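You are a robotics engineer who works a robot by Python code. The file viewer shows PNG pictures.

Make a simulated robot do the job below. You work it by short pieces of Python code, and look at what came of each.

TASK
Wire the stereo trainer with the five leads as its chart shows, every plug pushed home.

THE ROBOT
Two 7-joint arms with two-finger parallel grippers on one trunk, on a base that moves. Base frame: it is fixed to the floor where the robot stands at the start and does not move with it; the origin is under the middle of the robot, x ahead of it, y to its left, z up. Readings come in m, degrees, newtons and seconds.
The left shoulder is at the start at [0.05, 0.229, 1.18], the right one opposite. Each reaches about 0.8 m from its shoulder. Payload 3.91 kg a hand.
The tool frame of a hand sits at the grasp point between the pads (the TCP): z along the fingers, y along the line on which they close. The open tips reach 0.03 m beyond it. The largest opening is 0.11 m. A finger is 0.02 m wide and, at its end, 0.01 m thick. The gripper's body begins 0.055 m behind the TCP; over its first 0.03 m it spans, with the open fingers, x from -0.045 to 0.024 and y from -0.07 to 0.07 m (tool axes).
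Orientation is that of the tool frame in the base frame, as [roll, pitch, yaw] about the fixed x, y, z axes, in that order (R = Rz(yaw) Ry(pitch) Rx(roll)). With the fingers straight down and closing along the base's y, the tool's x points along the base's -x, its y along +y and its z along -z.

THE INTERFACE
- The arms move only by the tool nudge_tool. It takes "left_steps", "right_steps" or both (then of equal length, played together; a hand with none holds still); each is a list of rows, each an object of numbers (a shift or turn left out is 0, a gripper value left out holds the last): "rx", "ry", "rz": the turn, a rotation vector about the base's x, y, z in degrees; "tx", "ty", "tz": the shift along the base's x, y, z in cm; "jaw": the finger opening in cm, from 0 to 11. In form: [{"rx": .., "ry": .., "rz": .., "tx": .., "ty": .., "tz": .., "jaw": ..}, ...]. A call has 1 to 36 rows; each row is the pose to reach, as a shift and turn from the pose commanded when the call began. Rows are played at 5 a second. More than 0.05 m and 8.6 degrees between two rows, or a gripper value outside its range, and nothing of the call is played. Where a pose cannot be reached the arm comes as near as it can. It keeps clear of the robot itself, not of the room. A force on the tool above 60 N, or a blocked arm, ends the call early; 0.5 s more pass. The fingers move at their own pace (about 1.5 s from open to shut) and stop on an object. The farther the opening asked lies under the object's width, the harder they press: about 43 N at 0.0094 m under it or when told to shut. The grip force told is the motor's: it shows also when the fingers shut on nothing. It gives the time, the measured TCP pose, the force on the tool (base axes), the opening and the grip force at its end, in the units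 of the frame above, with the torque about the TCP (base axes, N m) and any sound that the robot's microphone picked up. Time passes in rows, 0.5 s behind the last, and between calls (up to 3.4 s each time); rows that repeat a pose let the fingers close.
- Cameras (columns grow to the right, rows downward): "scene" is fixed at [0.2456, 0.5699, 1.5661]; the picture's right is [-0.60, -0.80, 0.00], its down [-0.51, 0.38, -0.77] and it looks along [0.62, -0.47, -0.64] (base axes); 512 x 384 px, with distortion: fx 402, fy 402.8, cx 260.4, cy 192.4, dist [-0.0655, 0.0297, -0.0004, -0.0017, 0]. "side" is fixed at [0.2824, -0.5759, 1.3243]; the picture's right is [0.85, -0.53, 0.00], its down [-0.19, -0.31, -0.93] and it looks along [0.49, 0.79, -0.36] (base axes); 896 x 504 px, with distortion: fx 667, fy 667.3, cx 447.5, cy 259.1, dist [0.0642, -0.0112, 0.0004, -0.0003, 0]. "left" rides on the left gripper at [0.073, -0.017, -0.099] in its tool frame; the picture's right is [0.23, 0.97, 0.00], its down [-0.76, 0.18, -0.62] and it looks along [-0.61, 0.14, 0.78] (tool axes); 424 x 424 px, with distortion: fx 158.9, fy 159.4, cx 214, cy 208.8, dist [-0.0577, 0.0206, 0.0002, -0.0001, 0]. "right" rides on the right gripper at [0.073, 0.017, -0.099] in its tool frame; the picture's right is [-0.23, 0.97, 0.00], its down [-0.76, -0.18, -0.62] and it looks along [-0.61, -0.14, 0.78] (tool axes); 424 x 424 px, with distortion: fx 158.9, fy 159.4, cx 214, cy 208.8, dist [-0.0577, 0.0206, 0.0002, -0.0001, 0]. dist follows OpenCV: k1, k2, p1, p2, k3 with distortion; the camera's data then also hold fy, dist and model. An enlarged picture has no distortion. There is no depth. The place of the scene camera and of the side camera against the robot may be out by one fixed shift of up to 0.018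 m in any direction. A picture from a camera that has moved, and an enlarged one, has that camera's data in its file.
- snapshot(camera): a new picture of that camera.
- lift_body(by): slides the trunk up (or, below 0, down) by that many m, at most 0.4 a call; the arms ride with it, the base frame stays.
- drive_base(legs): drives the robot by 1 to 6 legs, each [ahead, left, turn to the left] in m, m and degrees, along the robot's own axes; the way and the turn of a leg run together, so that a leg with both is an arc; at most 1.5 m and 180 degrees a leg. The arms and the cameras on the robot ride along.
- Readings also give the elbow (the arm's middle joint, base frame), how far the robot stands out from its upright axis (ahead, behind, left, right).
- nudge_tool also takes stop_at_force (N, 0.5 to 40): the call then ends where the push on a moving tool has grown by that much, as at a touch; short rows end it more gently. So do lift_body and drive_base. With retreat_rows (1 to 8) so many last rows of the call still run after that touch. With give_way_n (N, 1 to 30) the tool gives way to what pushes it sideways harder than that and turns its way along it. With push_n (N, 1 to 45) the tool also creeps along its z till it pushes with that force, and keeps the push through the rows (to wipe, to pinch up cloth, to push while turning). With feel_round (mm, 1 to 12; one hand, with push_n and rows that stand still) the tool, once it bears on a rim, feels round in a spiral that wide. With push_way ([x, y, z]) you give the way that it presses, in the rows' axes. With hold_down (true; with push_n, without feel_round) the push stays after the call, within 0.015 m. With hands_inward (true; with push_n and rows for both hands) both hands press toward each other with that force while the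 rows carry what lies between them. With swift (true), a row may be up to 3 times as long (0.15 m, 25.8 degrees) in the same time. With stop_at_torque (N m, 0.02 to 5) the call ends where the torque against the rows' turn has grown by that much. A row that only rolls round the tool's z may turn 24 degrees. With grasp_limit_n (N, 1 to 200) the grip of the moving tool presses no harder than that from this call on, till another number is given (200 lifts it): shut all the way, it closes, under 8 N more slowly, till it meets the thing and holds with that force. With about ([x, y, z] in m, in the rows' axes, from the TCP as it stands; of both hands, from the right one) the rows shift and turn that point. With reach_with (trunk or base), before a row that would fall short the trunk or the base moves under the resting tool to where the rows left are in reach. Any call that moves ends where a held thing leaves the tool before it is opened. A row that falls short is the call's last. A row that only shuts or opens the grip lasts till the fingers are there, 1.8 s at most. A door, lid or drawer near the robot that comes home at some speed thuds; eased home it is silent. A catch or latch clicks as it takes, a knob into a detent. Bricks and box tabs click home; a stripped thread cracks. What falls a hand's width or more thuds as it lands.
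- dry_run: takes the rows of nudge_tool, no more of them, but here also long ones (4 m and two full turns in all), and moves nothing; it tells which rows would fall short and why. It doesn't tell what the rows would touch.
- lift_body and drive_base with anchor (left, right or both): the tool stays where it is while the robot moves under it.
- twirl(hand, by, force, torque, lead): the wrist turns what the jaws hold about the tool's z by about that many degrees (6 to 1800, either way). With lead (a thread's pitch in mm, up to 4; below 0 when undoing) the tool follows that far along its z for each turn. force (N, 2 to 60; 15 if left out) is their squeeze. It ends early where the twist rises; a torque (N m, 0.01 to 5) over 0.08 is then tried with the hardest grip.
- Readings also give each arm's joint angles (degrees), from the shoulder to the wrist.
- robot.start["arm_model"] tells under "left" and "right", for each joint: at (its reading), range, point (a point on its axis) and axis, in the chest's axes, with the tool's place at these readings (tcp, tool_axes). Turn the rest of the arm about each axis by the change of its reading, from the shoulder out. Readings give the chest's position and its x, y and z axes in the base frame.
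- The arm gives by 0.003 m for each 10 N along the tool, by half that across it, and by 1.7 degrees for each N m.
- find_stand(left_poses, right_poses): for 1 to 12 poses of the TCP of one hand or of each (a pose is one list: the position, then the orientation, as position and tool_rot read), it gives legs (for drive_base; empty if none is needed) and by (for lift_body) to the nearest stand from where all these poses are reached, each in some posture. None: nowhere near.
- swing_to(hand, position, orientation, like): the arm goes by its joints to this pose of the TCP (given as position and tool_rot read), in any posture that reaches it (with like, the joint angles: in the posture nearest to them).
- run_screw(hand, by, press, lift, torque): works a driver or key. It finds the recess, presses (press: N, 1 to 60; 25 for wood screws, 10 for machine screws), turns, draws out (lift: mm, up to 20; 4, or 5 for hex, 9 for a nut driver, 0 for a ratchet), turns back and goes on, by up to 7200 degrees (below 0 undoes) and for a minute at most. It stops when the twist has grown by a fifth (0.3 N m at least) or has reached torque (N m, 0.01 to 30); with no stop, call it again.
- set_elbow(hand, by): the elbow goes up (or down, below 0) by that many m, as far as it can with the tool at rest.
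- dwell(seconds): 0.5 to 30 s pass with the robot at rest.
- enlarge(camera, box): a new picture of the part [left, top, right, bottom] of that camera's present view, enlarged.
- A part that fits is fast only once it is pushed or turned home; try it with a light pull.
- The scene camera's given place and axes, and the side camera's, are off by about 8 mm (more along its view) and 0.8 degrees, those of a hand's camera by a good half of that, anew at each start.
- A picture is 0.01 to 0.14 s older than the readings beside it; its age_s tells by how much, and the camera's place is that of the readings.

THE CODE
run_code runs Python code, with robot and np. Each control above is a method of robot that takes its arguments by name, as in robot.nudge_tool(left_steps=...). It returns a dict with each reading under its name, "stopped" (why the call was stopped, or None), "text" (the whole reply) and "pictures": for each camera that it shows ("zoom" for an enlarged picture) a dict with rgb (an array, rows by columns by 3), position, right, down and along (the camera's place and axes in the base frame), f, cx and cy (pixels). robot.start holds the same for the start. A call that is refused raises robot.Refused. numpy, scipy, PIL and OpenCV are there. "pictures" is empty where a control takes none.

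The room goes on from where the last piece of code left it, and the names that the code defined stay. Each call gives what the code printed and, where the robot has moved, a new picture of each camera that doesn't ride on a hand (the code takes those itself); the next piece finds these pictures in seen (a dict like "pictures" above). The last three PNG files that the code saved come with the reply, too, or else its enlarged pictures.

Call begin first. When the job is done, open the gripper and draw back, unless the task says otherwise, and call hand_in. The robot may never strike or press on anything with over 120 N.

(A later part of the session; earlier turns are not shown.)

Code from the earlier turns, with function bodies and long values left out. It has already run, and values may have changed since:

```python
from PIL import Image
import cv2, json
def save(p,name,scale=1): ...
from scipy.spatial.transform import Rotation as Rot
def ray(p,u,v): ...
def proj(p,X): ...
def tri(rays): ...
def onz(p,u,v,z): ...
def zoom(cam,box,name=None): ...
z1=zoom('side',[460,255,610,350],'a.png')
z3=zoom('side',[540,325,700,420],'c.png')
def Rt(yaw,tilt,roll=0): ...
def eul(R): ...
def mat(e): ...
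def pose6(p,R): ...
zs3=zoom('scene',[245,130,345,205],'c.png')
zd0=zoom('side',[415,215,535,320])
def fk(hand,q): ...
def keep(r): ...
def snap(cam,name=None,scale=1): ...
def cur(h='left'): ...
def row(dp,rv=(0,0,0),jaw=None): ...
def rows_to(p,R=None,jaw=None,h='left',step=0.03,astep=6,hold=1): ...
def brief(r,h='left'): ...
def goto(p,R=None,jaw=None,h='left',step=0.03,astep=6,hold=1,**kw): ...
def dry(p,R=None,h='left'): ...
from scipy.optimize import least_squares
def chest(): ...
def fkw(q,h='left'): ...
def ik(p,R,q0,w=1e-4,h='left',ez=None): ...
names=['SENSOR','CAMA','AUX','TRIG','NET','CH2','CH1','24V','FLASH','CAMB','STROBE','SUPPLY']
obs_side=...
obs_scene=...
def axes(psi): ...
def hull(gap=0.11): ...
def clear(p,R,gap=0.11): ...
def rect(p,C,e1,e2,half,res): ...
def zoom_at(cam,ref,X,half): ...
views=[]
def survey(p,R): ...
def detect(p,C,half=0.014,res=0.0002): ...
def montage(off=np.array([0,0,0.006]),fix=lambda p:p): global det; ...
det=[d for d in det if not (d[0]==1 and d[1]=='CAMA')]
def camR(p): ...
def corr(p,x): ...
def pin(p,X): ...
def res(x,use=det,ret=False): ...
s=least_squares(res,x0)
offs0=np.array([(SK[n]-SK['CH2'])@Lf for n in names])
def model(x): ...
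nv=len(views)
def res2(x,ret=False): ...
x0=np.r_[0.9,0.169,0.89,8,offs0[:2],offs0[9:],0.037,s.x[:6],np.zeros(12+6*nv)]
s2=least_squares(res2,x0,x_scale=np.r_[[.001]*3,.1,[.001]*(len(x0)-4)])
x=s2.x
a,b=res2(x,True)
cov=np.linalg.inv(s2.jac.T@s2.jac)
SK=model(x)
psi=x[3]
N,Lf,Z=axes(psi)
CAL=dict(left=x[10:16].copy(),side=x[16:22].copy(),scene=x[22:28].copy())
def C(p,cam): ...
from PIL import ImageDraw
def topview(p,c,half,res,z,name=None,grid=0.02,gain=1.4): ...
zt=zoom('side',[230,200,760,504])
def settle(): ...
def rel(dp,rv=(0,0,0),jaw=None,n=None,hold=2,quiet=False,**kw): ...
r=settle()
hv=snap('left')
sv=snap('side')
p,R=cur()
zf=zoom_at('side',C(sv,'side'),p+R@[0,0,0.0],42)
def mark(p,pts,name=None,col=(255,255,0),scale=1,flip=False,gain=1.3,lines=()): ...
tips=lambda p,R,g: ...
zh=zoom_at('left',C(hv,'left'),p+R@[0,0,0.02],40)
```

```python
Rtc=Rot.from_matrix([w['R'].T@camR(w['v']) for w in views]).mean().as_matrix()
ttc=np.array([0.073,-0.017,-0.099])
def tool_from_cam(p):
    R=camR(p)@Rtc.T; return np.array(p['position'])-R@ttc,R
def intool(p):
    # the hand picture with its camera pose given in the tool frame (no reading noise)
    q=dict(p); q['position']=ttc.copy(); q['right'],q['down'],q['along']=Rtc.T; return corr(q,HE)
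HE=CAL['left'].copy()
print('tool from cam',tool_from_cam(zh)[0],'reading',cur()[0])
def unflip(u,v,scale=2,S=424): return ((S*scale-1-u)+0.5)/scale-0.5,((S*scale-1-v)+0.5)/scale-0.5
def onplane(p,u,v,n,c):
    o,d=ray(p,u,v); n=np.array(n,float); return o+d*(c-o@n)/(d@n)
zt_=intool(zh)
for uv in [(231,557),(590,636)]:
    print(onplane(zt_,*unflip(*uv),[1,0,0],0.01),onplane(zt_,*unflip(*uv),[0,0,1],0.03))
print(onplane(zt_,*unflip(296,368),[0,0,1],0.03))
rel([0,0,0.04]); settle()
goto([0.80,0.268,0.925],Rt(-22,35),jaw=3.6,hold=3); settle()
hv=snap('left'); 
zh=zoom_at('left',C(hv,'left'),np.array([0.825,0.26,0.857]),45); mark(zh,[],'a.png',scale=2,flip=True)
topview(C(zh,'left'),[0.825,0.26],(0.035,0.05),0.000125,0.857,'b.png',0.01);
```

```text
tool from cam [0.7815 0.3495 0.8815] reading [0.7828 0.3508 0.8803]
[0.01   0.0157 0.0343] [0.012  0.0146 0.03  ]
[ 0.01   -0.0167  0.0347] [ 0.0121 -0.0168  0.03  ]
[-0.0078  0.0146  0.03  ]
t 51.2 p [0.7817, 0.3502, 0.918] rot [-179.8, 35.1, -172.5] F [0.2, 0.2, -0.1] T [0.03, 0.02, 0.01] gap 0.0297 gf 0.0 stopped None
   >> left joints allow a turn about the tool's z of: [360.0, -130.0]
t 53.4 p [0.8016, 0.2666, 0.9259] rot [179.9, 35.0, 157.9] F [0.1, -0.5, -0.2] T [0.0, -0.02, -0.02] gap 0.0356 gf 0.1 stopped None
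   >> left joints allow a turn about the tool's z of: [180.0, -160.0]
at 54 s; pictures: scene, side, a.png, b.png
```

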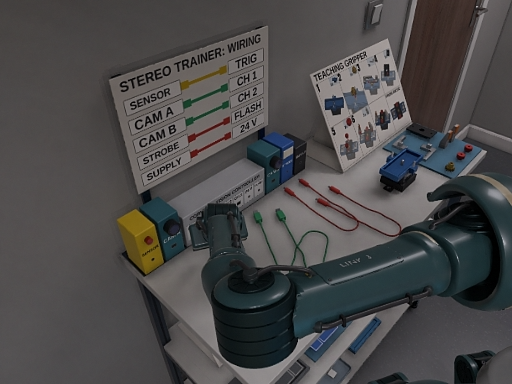

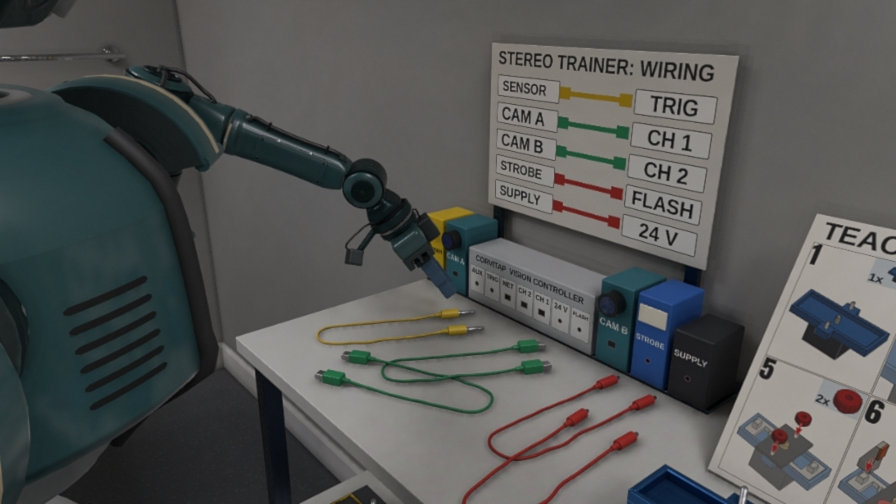

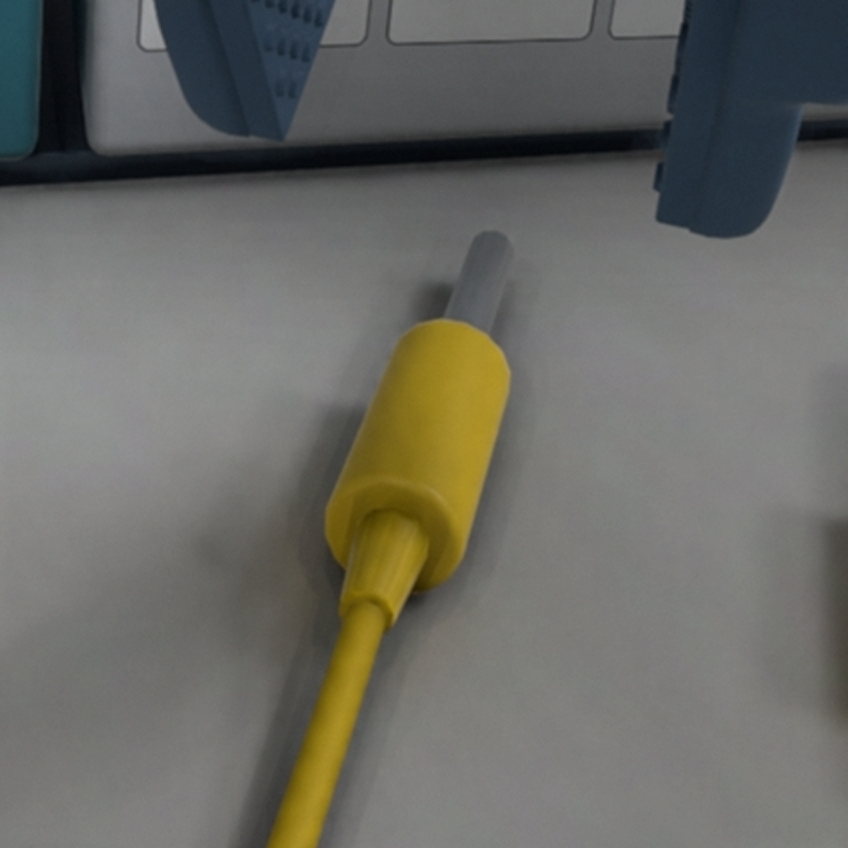

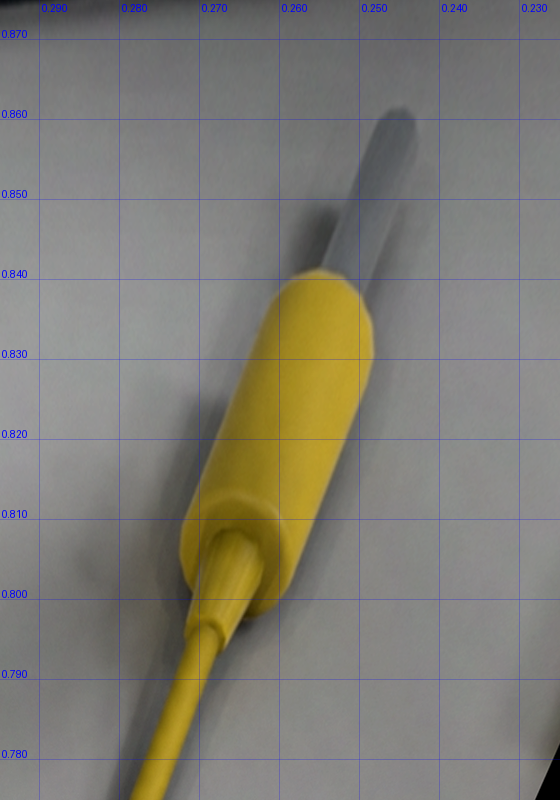

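```python
fc=[((0.01,0.0157,0.03),unflip(231,557)),((0.01,-0.0157,0.03),unflip(590,636)),((-0.01,0.0157,0.03),unflip(296,368))]
zt0=dict(zt_); zt0['position']=ttc.copy(); zt0['right'],zt0['down'],zt0['along']=Rtc.T
def res3(x):
    q=corr(zt0,x[10:16]); o=[]
    for X,uv in fc:
        a,d=pin(q,np.array(X)); o+=list((a-(np.array(uv)-[q['cx'],q['cy']])/q['f'])*d*1000/0.3)
    return np.r_[res2(x),o]
s3=least_squares(res3,s2.x,x_scale=np.r_[[.001]*3,.1,[.001]*(len(x0)-4)]); x=s3.x
print(x[:10],x[10:13]*1000,np.degrees(x[13:16]),s3.fun[-6:])
SK=model(x); psi=x[3]; N,Lf,Z=axes(psi); CAL=dict(left=x[10:16].copy(),side=x[16:22].copy(),scene=x[22:28].copy()); HE=CAL['left']
def Rplug(yaw,pitch=0,roll=0): return Rot.from_euler('ZYX',[yaw,-pitch,roll],degrees=True).as_matrix()
def circ(x,r): a=np.linspace(0,2*np.pi,25); return np.c_[np.full(25,x),r*np.cos(a),r*np.sin(a)]
def box(x,w,h): return np.array([[x,w,h],[x,-w,h],[x,-w,-h],[x,w,-h],[x,w,h]])
PM=dict(Y=dict(r=0.007,L=0.028,pr=0.0031,pl=0.028),R=dict(r=0.006,L=0.026,pr=0.00275,pl=0.009),G=dict(w=0.009,h=0.007,L=0.028,pw=0.006,ph=0.004,pl=0.012))
def wire(kind,F,R):
    m=PM[kind]
    if kind=='G':
        a,b,c,d=box(-m['L'],m['w'],m['h']),box(0,m['w'],m['h']),box(0,m['pw'],m['ph']),box(m['pl'],m['pw'],m['ph'])
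        ls=[a,b,c,d]+[np.array([a[i],b[i]]) for i in range(4)]+[np.array([c[i],d[i]]) for i in range(4)]
    else: ls=[circ(-m['L'],m['r']),circ(0,m['r']),circ(0,m['pr']),circ(m['pl'],m['pr']),np.array([[-m['L']-0.012,0,0],[m['pl'],0,0]])]
    return [F+l@R.T for l in ls]
zh_=C(zh,'left')
rear=tri([ray(zh_,*unflip(394,536)),ray(C(zd0,'side'),287,479)]); tip=tri([ray(zh_,*unflip(492,243)),ray(C(zd0,'side'),451,466)])
print(rear,tip,np.linalg.norm(tip[0]-rear[0]))
d=tip[0]-rear[0]; yaw=np.degrees(np.arctan2(d[1],d[0])); print(yaw)
Rp=Rplug(yaw); F=rear[0]+Rp@[0.028,0,0]
sv=snap('side'); zs_=zoom_at('side',C(sv,'side'),F,25)
mark(zh_,[],'a.png',scale=2,flip=True,lines=wire('Y',F,Rp)); mark(C(zs_,'side'),[],'b.png',lines=wire('Y',F,Rp));
```

```text
[ 0.9     0.1699  0.8903  7.5817  0.2263  0.1683 -0.1682 -0.2264 -0.2844
  0.037 ] [-2.4128  3.4971 -0.4063] [ 0.1148 -0.143   0.085 ] [ 0.0491 -0.1493  0.5122  0.4774 -0.2734 -0.0159]
(array([0.8065, 0.2659, 0.8579]), [0.0002162300453701707, 0.00021623004537008354]) (array([0.8601, 0.2457, 0.8578]), [0.0003458745874156055, 0.0003458745874153368]) 0.05726195968717635
-20.666044795125075
at 54 s; pictures: a.png, b.png
```

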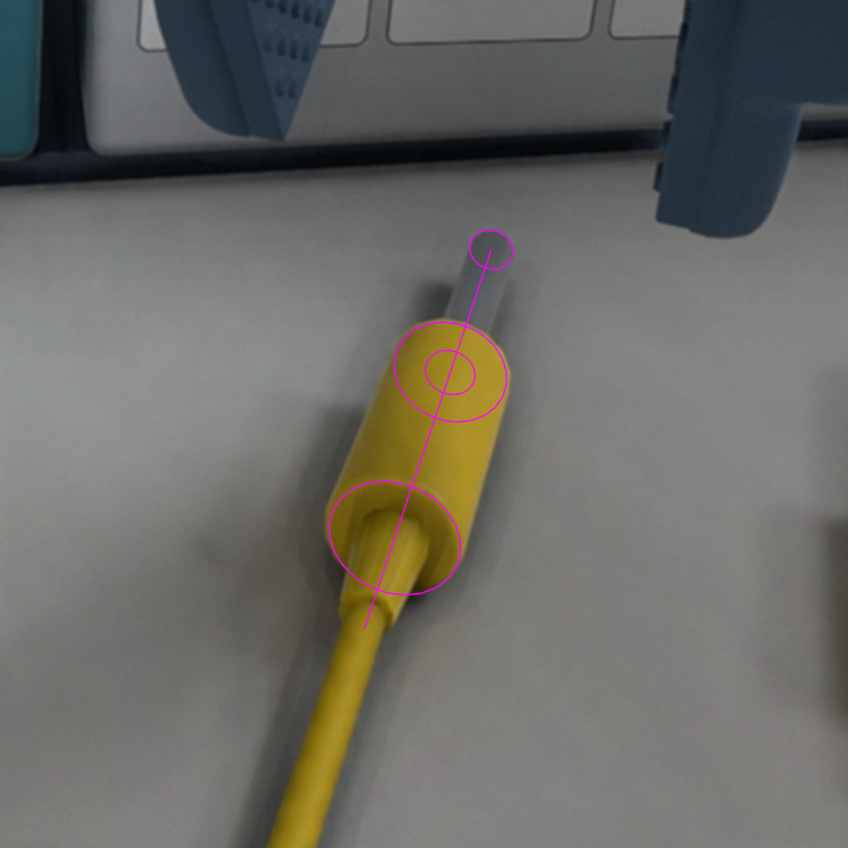

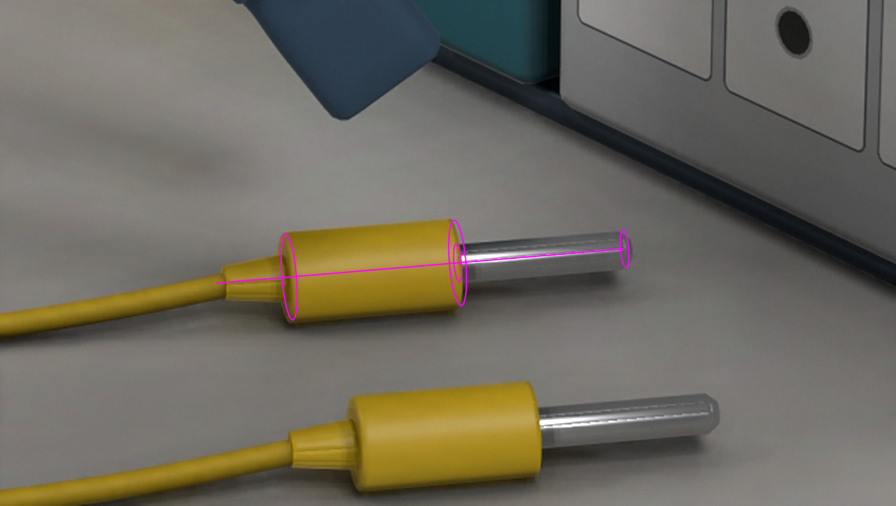

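```python
PM['Y'].update(r=0.0073,pl=0.029)
TZ=0.850; CORN=np.array([0.01,0,0.03])
def est():
    # mean of the two independent pose readings
    settle(); hv=snap('left'); p1,R1=cur(); p2,R2=tool_from_cam(hv)
    return (p1+p2)/2,Rot.from_matrix([R1,R2]).mean().as_matrix(),hv
def moveto(p,R,jaw=None,step=0.02,hold=3,quiet=True,**kw):
    p0,R0_,_=est(); dp=np.array(p)-p0; rv=Rot.from_matrix(R@R0_.T).as_rotvec(degrees=True)
    n=int(max(1,np.ceil(np.linalg.norm(dp)/step),np.ceil(np.linalg.norm(rv)/5)))
    r=rel(dp,rv,jaw,n=min(n,36-hold),hold=hold,quiet=quiet,**kw)
    if r['stopped']: print('STOPPED',r['stopped'])
    return r
def grasp_pose(F,yaw,back=0.0205,tilt=35,h=0.001):
    R=Rt(yaw,tilt); c=F-Rplug(yaw)@[back,0,0]; c[2]=TZ+h
    return c-R@CORN,R
def descend(F,yaw,jaw,back=0.0205,tilt=35):
    pg,R=grasp_pose(F,yaw,back,tilt)
    moveto(pg+[0,0,0.022],R,jaw,step=0.015)
    moveto(pg+[0,0,0.005],R,jaw,step=0.006)
    p,_,_=est(); print('err',(p-pg-[0,0,0.005])*1000)
    dxy=pg-p; dxy[2]=0
    rel(dxy,n=1,hold=1,quiet=True)
    rows=[row([0,0,-0.001*(i+1)]) for i in range(11)]
    r=keep(robot.nudge_tool(left_steps=rows,stop_at_force=2.5)); brief(r)
    rel([0,0,0.0008],n=1,quiet=True)
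    p,R,_=est(); print('corner',p+R@CORN,'want',pg+R@CORN)
    return p,R
def views2(X,hh=36,sh=25):
    hv=snap('left'); sv=snap('side')
    return zoom_at('left',C(hv,'left'),X,hh),zoom_at('side',C(sv,'side'),X,sh)
p,R=descend(F,yaw,3.2)
a,b=views2(F)
mark(C(a,'left'),[],'a.png',scale=2,flip=True,lines=wire('Y',F,Rp)); mark(C(b,'side'),[],'b.png',lines=wire('Y',F,Rp));
```

```text
err [-0.259   1.6014 -0.4209]
t 60.5 p [0.8053, 0.2656, 0.8801] rot [-180.0, 35.0, 159.5] F [0.1, -0.4, -0.1] T [-0.02, -0.01, 0.02] gap 0.0318 gf 0.0 stopped stopped in row 9 (left hand): the force on the tool changed by as much as was asked; the commanded pose now lies on the row's line, as far along as the tool got
   >> left joints allow a turn about the tool's z of: [190.0, -150.0]
   >> stopped in row 9 (left hand): the force on the tool changed by as much as was asked; the commanded pose now lies on the row's line, as far along as the tool got
corner [0.813  0.2626 0.8505] want [0.8136 0.2633 0.851 ]
at 62 s; pictures: scene, side, a.png, b.png
```

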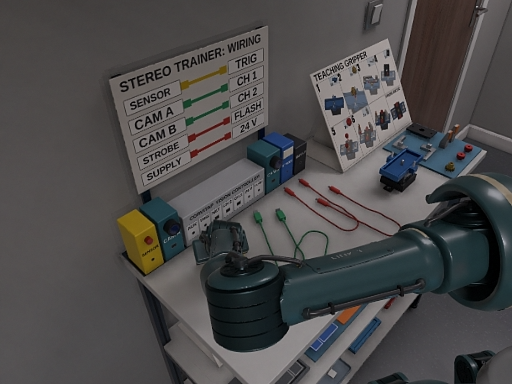

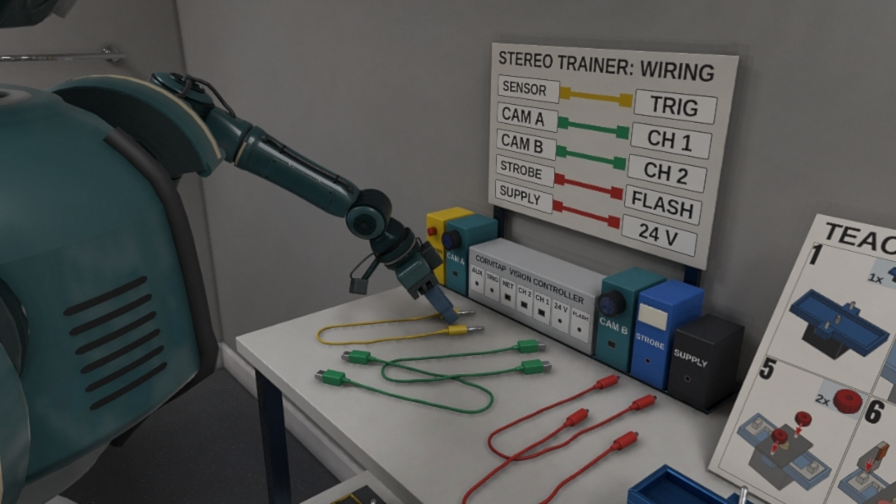

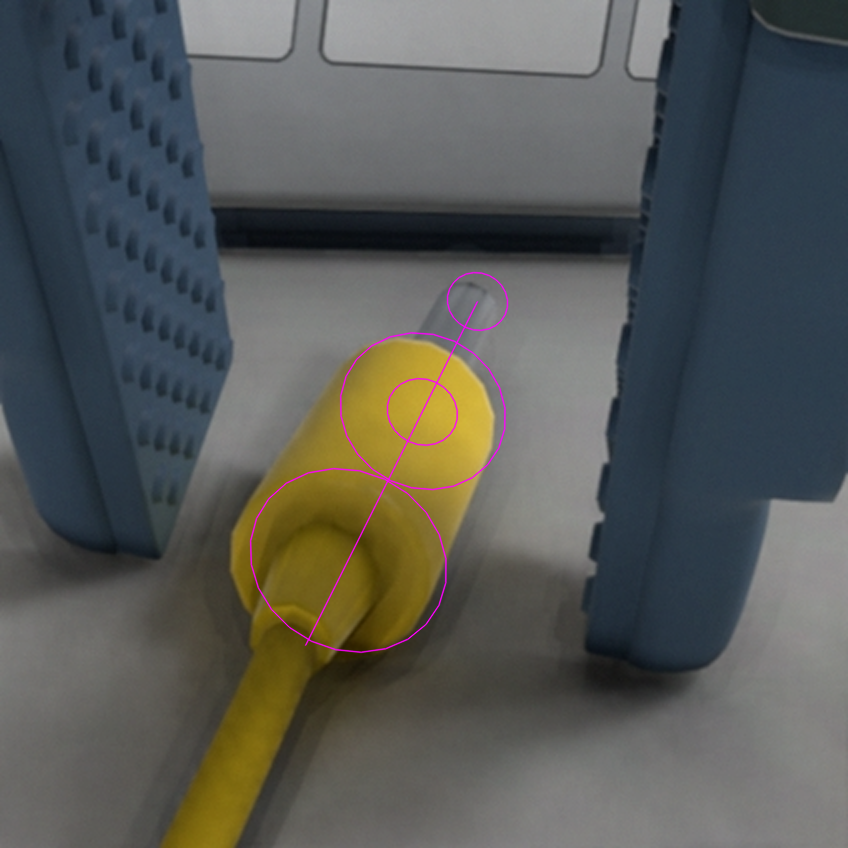

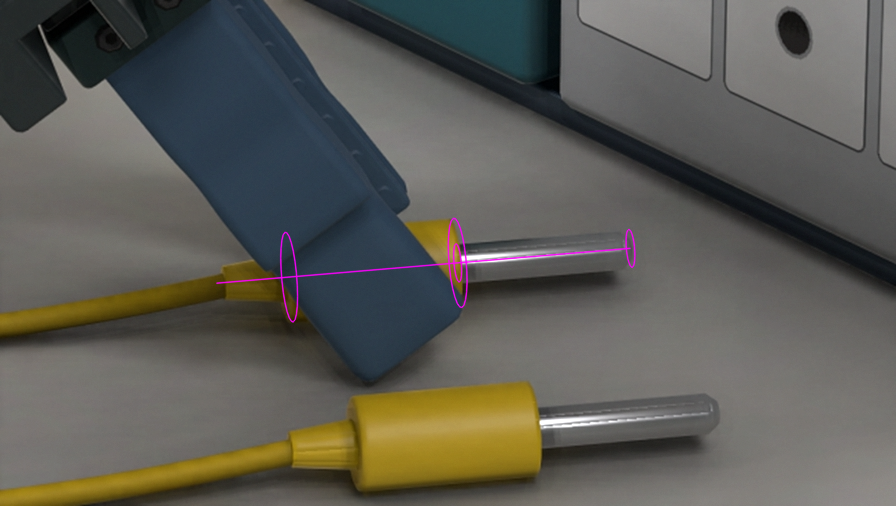

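```python
rel(Rp@[0,0.0018,0],n=1,quiet=True)
def grip():
    r=rel([0,0,0],jaw=0,n=1,hold=4); return r
grip()
pg_,Rg_,_=est()
rel([0,0,0.04],n=6)
p,R,hv=est()
Ft=Rg_.T@(F-pg_); Ft[1]=0; Rpt=Rt(0,35).T.copy()
print(Ft)
a,b=views2(p+R@Ft)
mark(intool(a),[],'a.png',scale=2,flip=True,lines=wire('Y',Ft,Rpt)); mark(C(b,'side'),[],'b.png',lines=wire('Y',p+R@Ft,R@Rpt));
```

```text
t 64.0 p [0.8048, 0.268, 0.8815] rot [-180.0, 35.0, 159.5] F [0.0, -0.3, -0.4] T [-0.01, -0.05, -0.01] gap 0.0131 gf 43.0 stopped None
   >> left joints allow a turn about the tool's z of: [190.0, -150.0]
t 66.2 p [0.8047, 0.2679, 0.9213] rot [-180.0, 35.0, 159.5] F [0.5, 0.2, -0.1] T [0.02, -0.02, 0.01] gap 0.0131 gf 42.8 stopped None
   >> left joints allow a turn about the tool's z of: [180.0, -160.0]
[-0.0104  0.      0.0369]
at 67 s; pictures: scene, side, a.png, b.png
```

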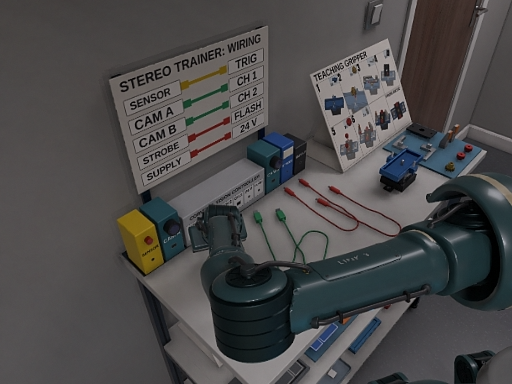

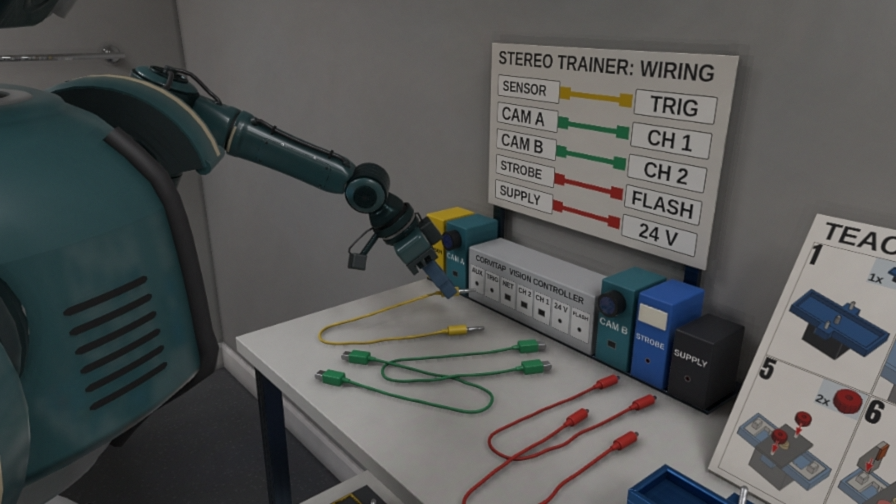

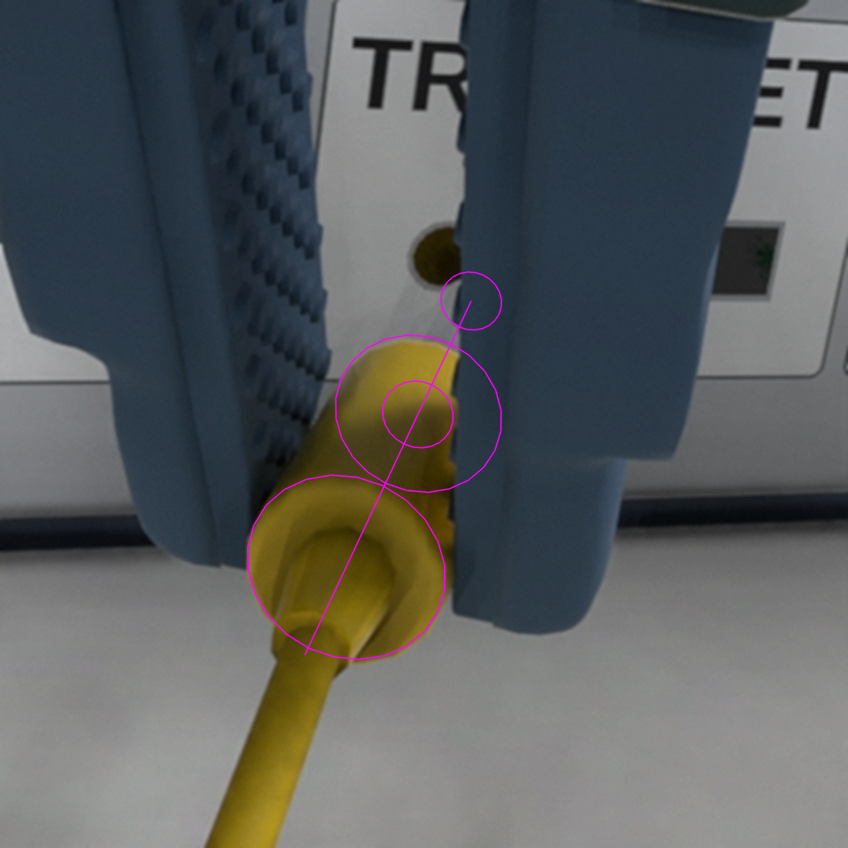

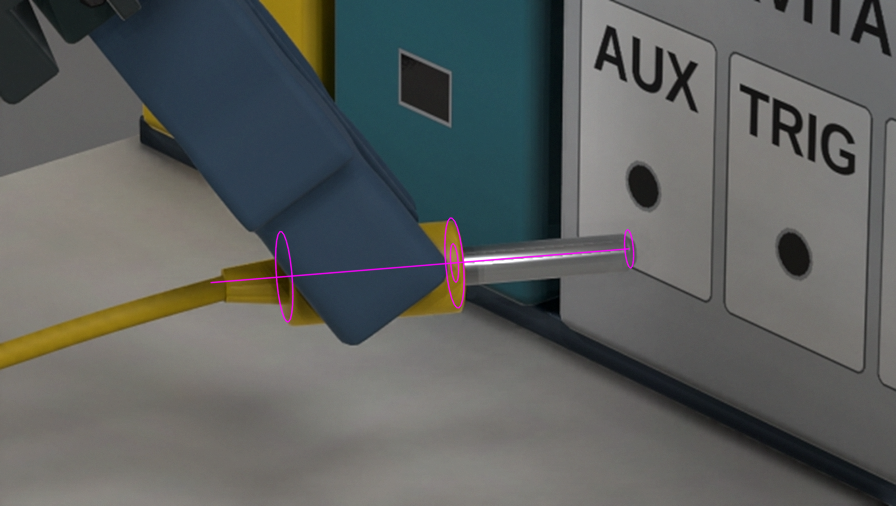

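```python
SZ={n:(7.5,7.5) for n in names}; SZ.update({n:(13.2,9.1) for n in('NET','CH2','CH1')}); SZ.update(CAMA=(12.4,8.3),CAMB=(12.4,8.3),FLASH=(6.7,6.7),STROBE=(6.4,6.4)); SZ['24V']=(6.7,6.7)
used=set()
def localize(verbose=True):
    p,R,hv=est(); ref=C(hv,'left'); obs=[]
    cand=sorted([n for n in names if n not in used and n!='SUPPLY'],key=lambda n:np.linalg.norm(SK[n]-p))[:7]
    for n in cand:
        u,w=proj(ref,SK[n])[0]
        if not(12<u<412 and 12<w<225+(u-200)*0.12): continue
        z=zoom_at('left',ref,SK[n],35)
        im,uv,sz=detect(C(z,'left'),SK[n],half=0.011)
        if uv is None or np.abs(sz*1000-SZ[n]).max()>0.75: continue
        obs.append((n,z,uv))
    def campose(z,x):
        R2=Rot.from_rotvec(x[3:]).as_matrix()@R; q=dict(z); q['position']=p+x[:3]+R2@ttc; q['right'],q['down'],q['along']=(R2@Rtc).T; return corr(q,HE)
    def f(x):
        o=[]
        for n,z,uv in obs:
            a,d=pin(campose(z,x),SK[n]); o+=list((a-(uv-[z['cx'],z['cy']])/z['f'])*d/0.0001)
        return np.r_[o,x[:3]/0.0006,x[3:]/0.001]
    s=least_squares(f,np.zeros(6),x_scale=1e-3,loss='soft_l1',f_scale=3)
    if verbose: print('loc',[o[0] for o in obs],'shift mm',np.round(s.x[:3]*1000,2),'res',np.round(np.abs(s.fun[:-6]).max()*0.1,2) if obs else None)
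    return p+s.x[:3],Rot.from_rotvec(s.x[3:]).as_matrix()@R
def pf(v): return np.round(np.array([v@N,v@Lf,v@Z])*1000,2)
def tipt(): return Ft+Rpt@[PM[kind]['pl'],0,0]
def ins_pose(sock,d):
    R=Rplug(psi)@Rpt.T; return SK[sock]-N*d-R@tipt(),R
def status(sock,p,R):
    e=Rot.from_matrix(Rplug(psi).T@R@Rpt).as_euler('ZYX',degrees=True)
    print('tip-socket (in,left,up) mm',pf(p+R@tipt()-SK[sock]),'yaw,pitch(down),roll',np.round(e,2))
def align(sock,d,it=2):
    for i in range(it+1):
        p,R=localize(); status(sock,p,R)
        pt,Rg=ins_pose(sock,d); dp=pt-p; rv=Rot.from_matrix(Rg@R.T).as_rotvec(degrees=True)
        te=pf(p+R@tipt()-SK[sock])
        if i==it or (np.hypot(te[1],te[2])<0.3 and np.linalg.norm(rv)<0.5 and abs(te[0]+d*1000)<2): break
        rel(dp,rv,n=max(2,int(np.linalg.norm(dp)/0.005)),hold=3,quiet=True,stop_at_force=8)
    return p,R
def look(p,R,X=None,wires=True):
    a,b=views2(p+R@Ft if X is None else X)
    mark(intool(a),[],'a.png',scale=2,flip=True,lines=wire(kind,Ft,Rpt) if wires else ()); mark(C(b,'side'),[],'b.png',lines=wire(kind,p+R@Ft,R@Rpt) if wires else ())
    return a,b
kind='Y'; Ft=Ft+Rpt@[0.0005,0,-0.0003]
pt,Rg=ins_pose('SENSOR',0.035); print(pt)
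rel(-N*0.02,quiet=True)
moveto(pt+[0,0,0.005],Rg,step=0.015)
p,R=align('SENSOR',0.005)
a,b=look(p,R)
```

```text
[0.7768 0.3818 0.9149]
loc ['CAMA', 'AUX', 'TRIG', 'NET', 'CH2'] shift mm [-0.33 -0.33  0.92] res 0.08
tip-socket (in,left,up) mm [-34.67  -0.72   3.99] yaw,pitch(down),roll [0.09 0.07 0.01]
loc ['CAMA', 'AUX', 'TRIG', 'NET'] shift mm [-0.65  0.11  0.79] res 0.13
tip-socket (in,left,up) mm [-5.02 -0.7   1.22] yaw,pitch(down),roll [ 0.06  0.1  -0.  ]
loc ['CAMA', 'AUX', 'TRIG', 'NET'] shift mm [-0.43 -0.37  0.02] res 0.07
tip-socket (in,left,up) mm [-4.62  0.08 -0.17] yaw,pitch(down),roll [0.1  0.09 0.02]
at 75 s; pictures: scene, side, a.png, b.png
```

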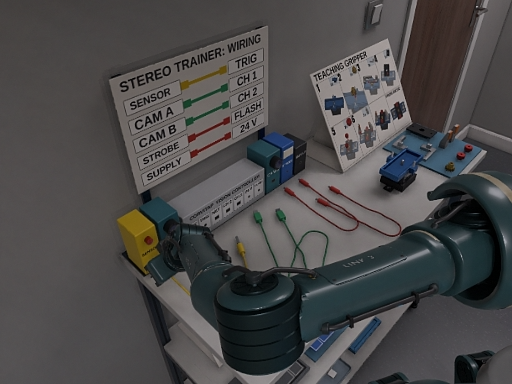

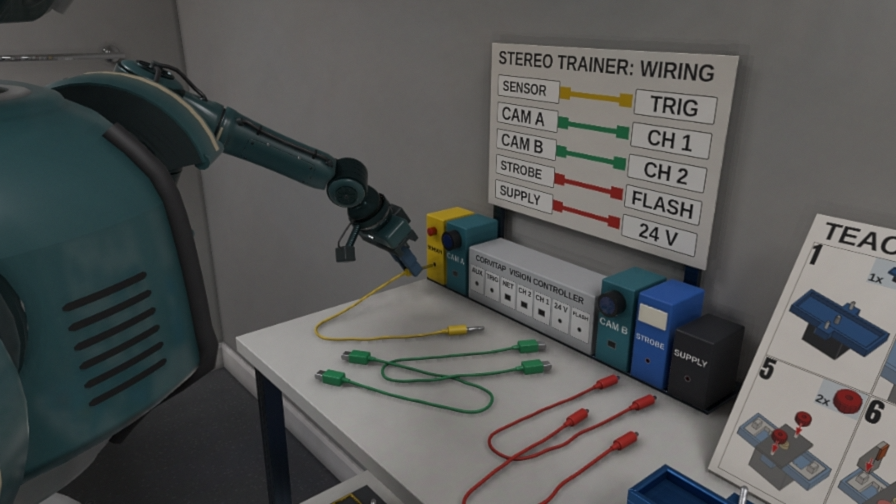

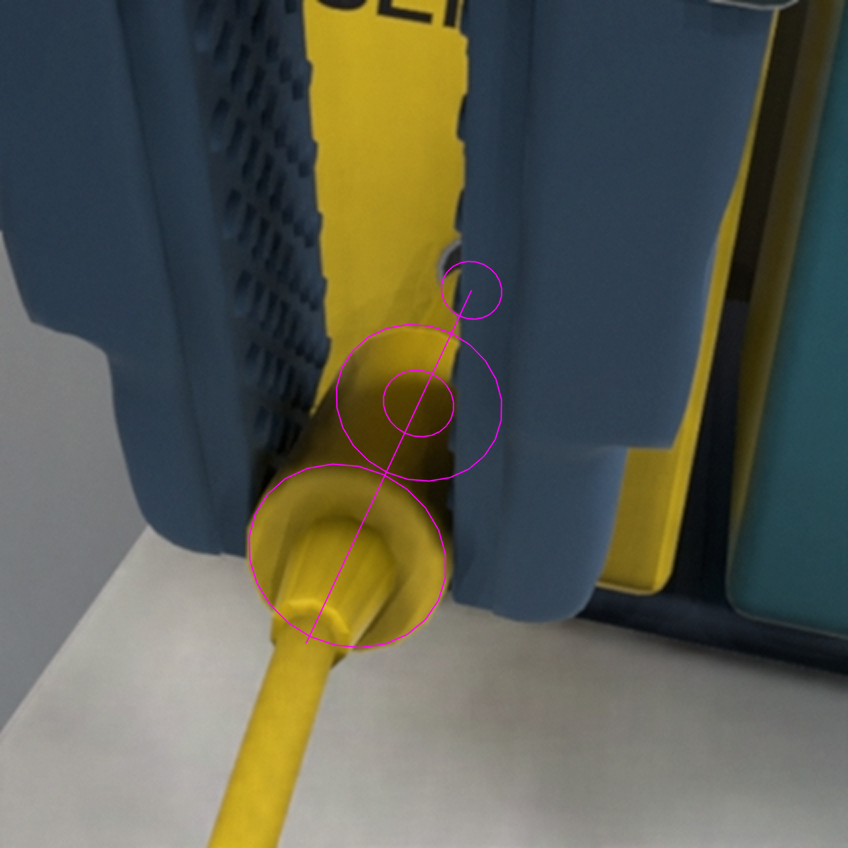

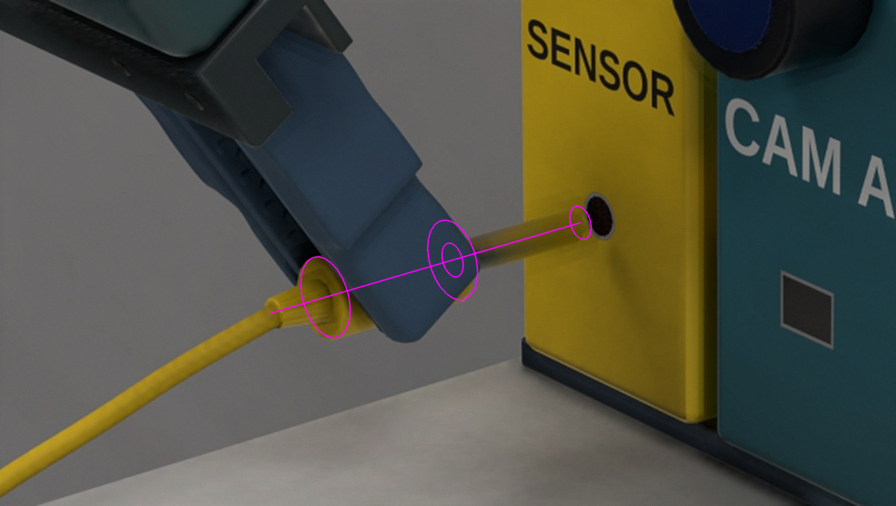

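```python
def push(dist,f,step=0.001):
    n=int(min(36,np.ceil(abs(dist)/step)))
    r=keep(robot.nudge_tool(left_steps=[row(N*dist*(i+1)/n) for i in range(n)],stop_at_force=f))
    extra=[l for l in r['text'].split('\n') if l.strip() and not l.startswith(('time','left_','right_','trunk travel','robot x','stands out','chest','left joints','stopped'))]
    st=r['stopped']; F1=pf(np.array(r['left_force']))/1000
    r=settle(); print('push',dist,f,'|',st and st[:70],'| F',F1,pf(np.array(r['left_force']))/1000,'T',r['left_wrist_torque'],extra,[l for l in r['text'].split('\n') if 'sound' in l or 'heard' in l])
    return st
push(0.015,6)
p,R=localize(); status('SENSOR',p,R)
a,b=look(p,R)
```

```text
push 0.015 6 | None | F [-1.8103 -1.474   0.7   ] [-0.3102 -1.5728  1.3   ] T [-0.04, -0.03, -0.08] [] []
loc ['CAMA', 'AUX', 'TRIG', 'NET'] shift mm [-0.27 -0.01  0.33] res 0.07
tip-socket (in,left,up) mm [9.86 0.07 0.04] yaw,pitch(down),roll [-0.06 -0.06 -0.11]
at 80 s; pictures: scene, side, a.png, b.png
```

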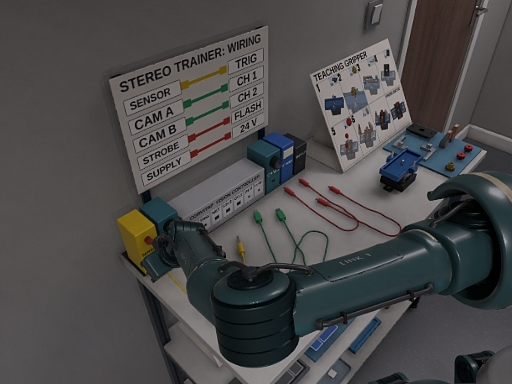

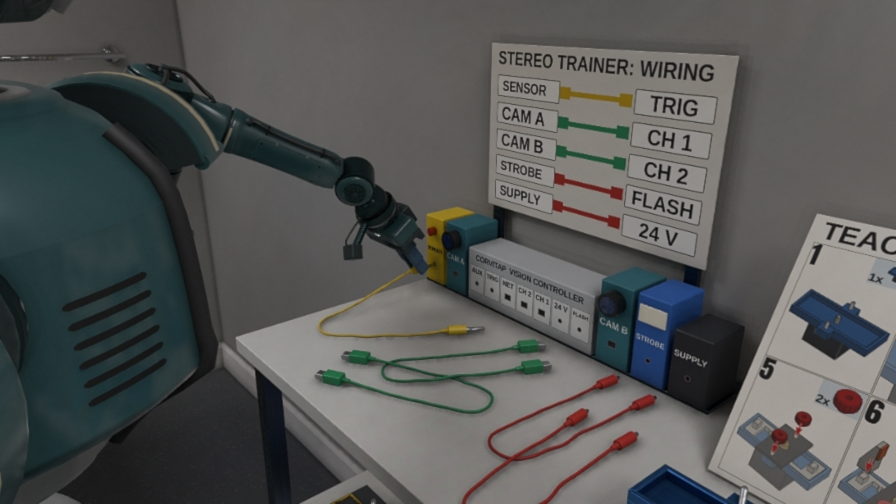

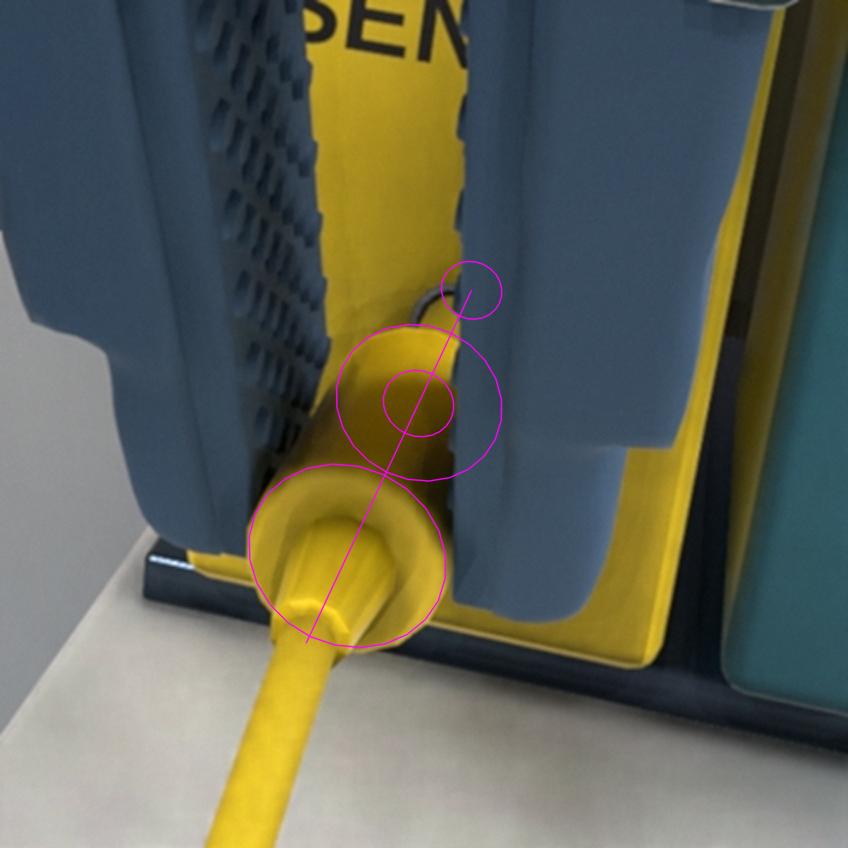

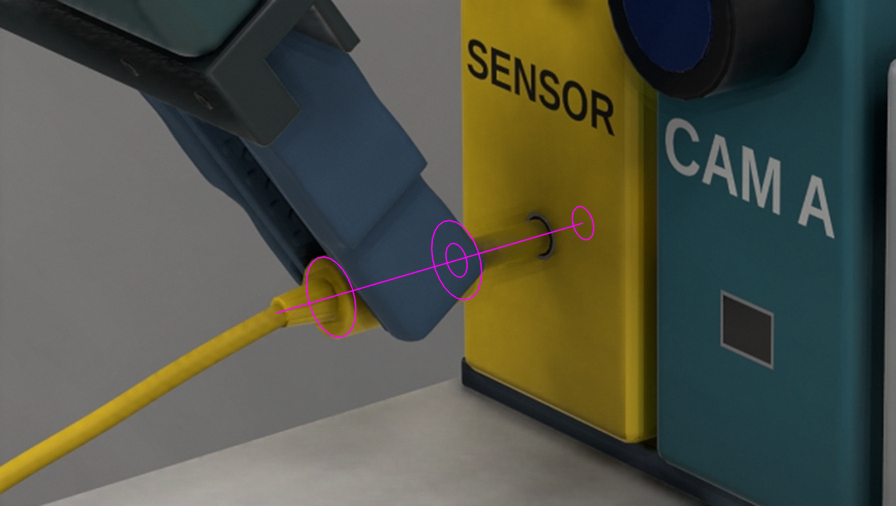

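```python
push(0.024,12)
p,R=localize(); status('SENSOR',p,R)
a,b=look(p,R)
```

```text
push 0.024 12 | None | F [-11.5571  -2.6988   2.1   ] [-10.9955  -2.2691   2.    ] T [-0.07, 0.06, -0.08] ['heard: snap'] []
loc ['CAMA', 'AUX', 'TRIG'] shift mm [-0.27  0.97 -0.44] res 0.05
tip-socket (in,left,up) mm [30.52 -0.05  0.06] yaw,pitch(down),roll [-0.17  0.24 -0.11]
at 86 s; pictures: scene, side, a.png, b.png
```

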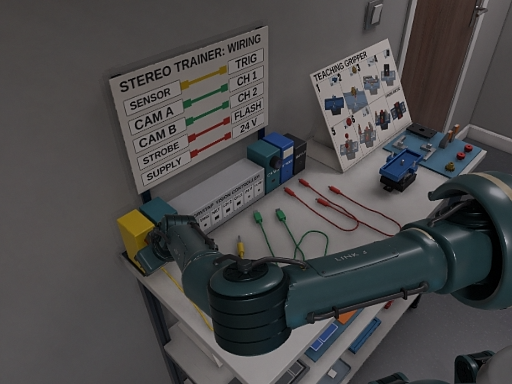

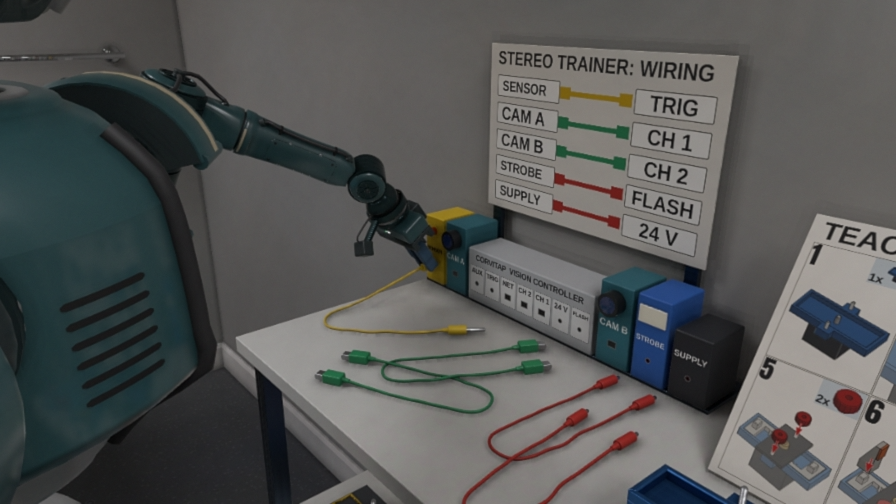

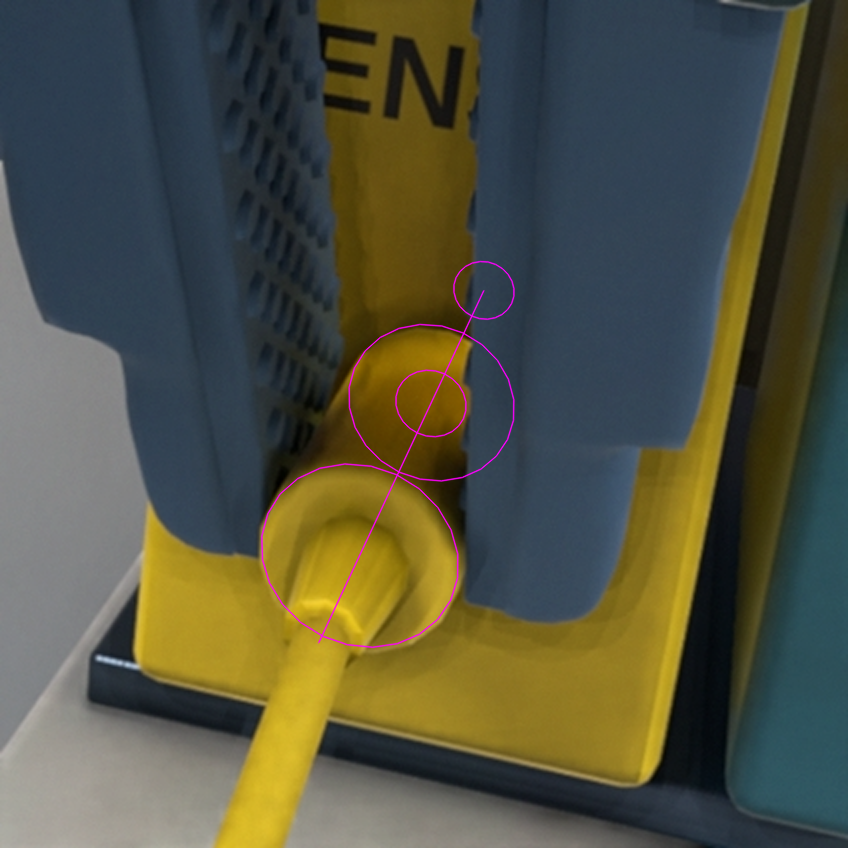

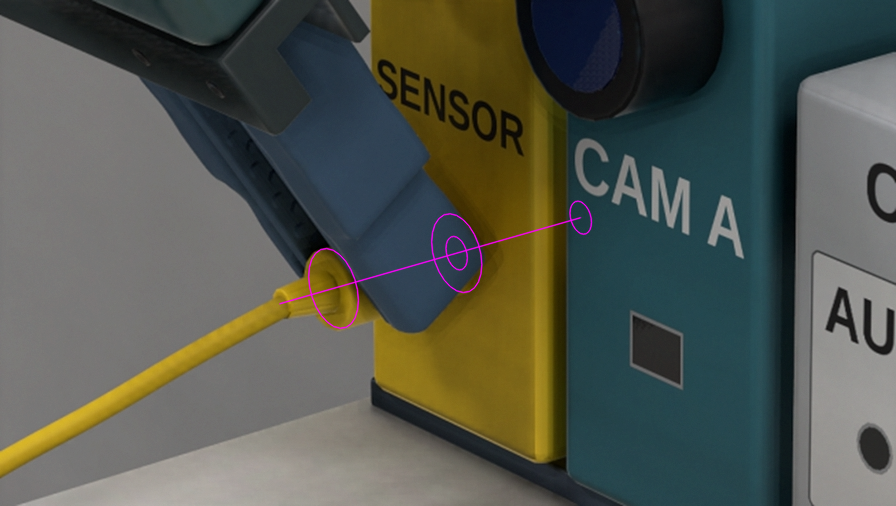

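```python
def force(n=1.0):
    r=keep(robot.dwell(seconds=n)); return pf(np.array(r['left_force']))/1000
def nudge_in(d):
    r=rel(N*d,n=max(1,int(abs(d)/0.001)),quiet=True)
    h=[l for l in r['text'].split('\n') if 'heard' in l]
    f=force(); print('moved',round(d*1000,1),'F',np.round(f,1),h); return f
def pulltest(sock):
    f=force()
    f=nudge_in(f[0]*0.0003)
    f=nudge_in(-0.0008+min(0,f[0])*0.0003)
    p,R=localize(False); status(sock,p,R)
    return f
f=pulltest('SENSOR')
```

```text
moved -3.4 F [-3.5 -0.8  0.6] []
moved -1.9 F [3.1 0.9 0.1] []
tip-socket (in,left,up) mm [30.19  0.05  0.19] yaw,pitch(down),roll [ 0.05 -0.41 -0.09]
at 91 s; pictures: scene, side, 266_zoom.png, 267_zoom.png, 268_zoom.png
```

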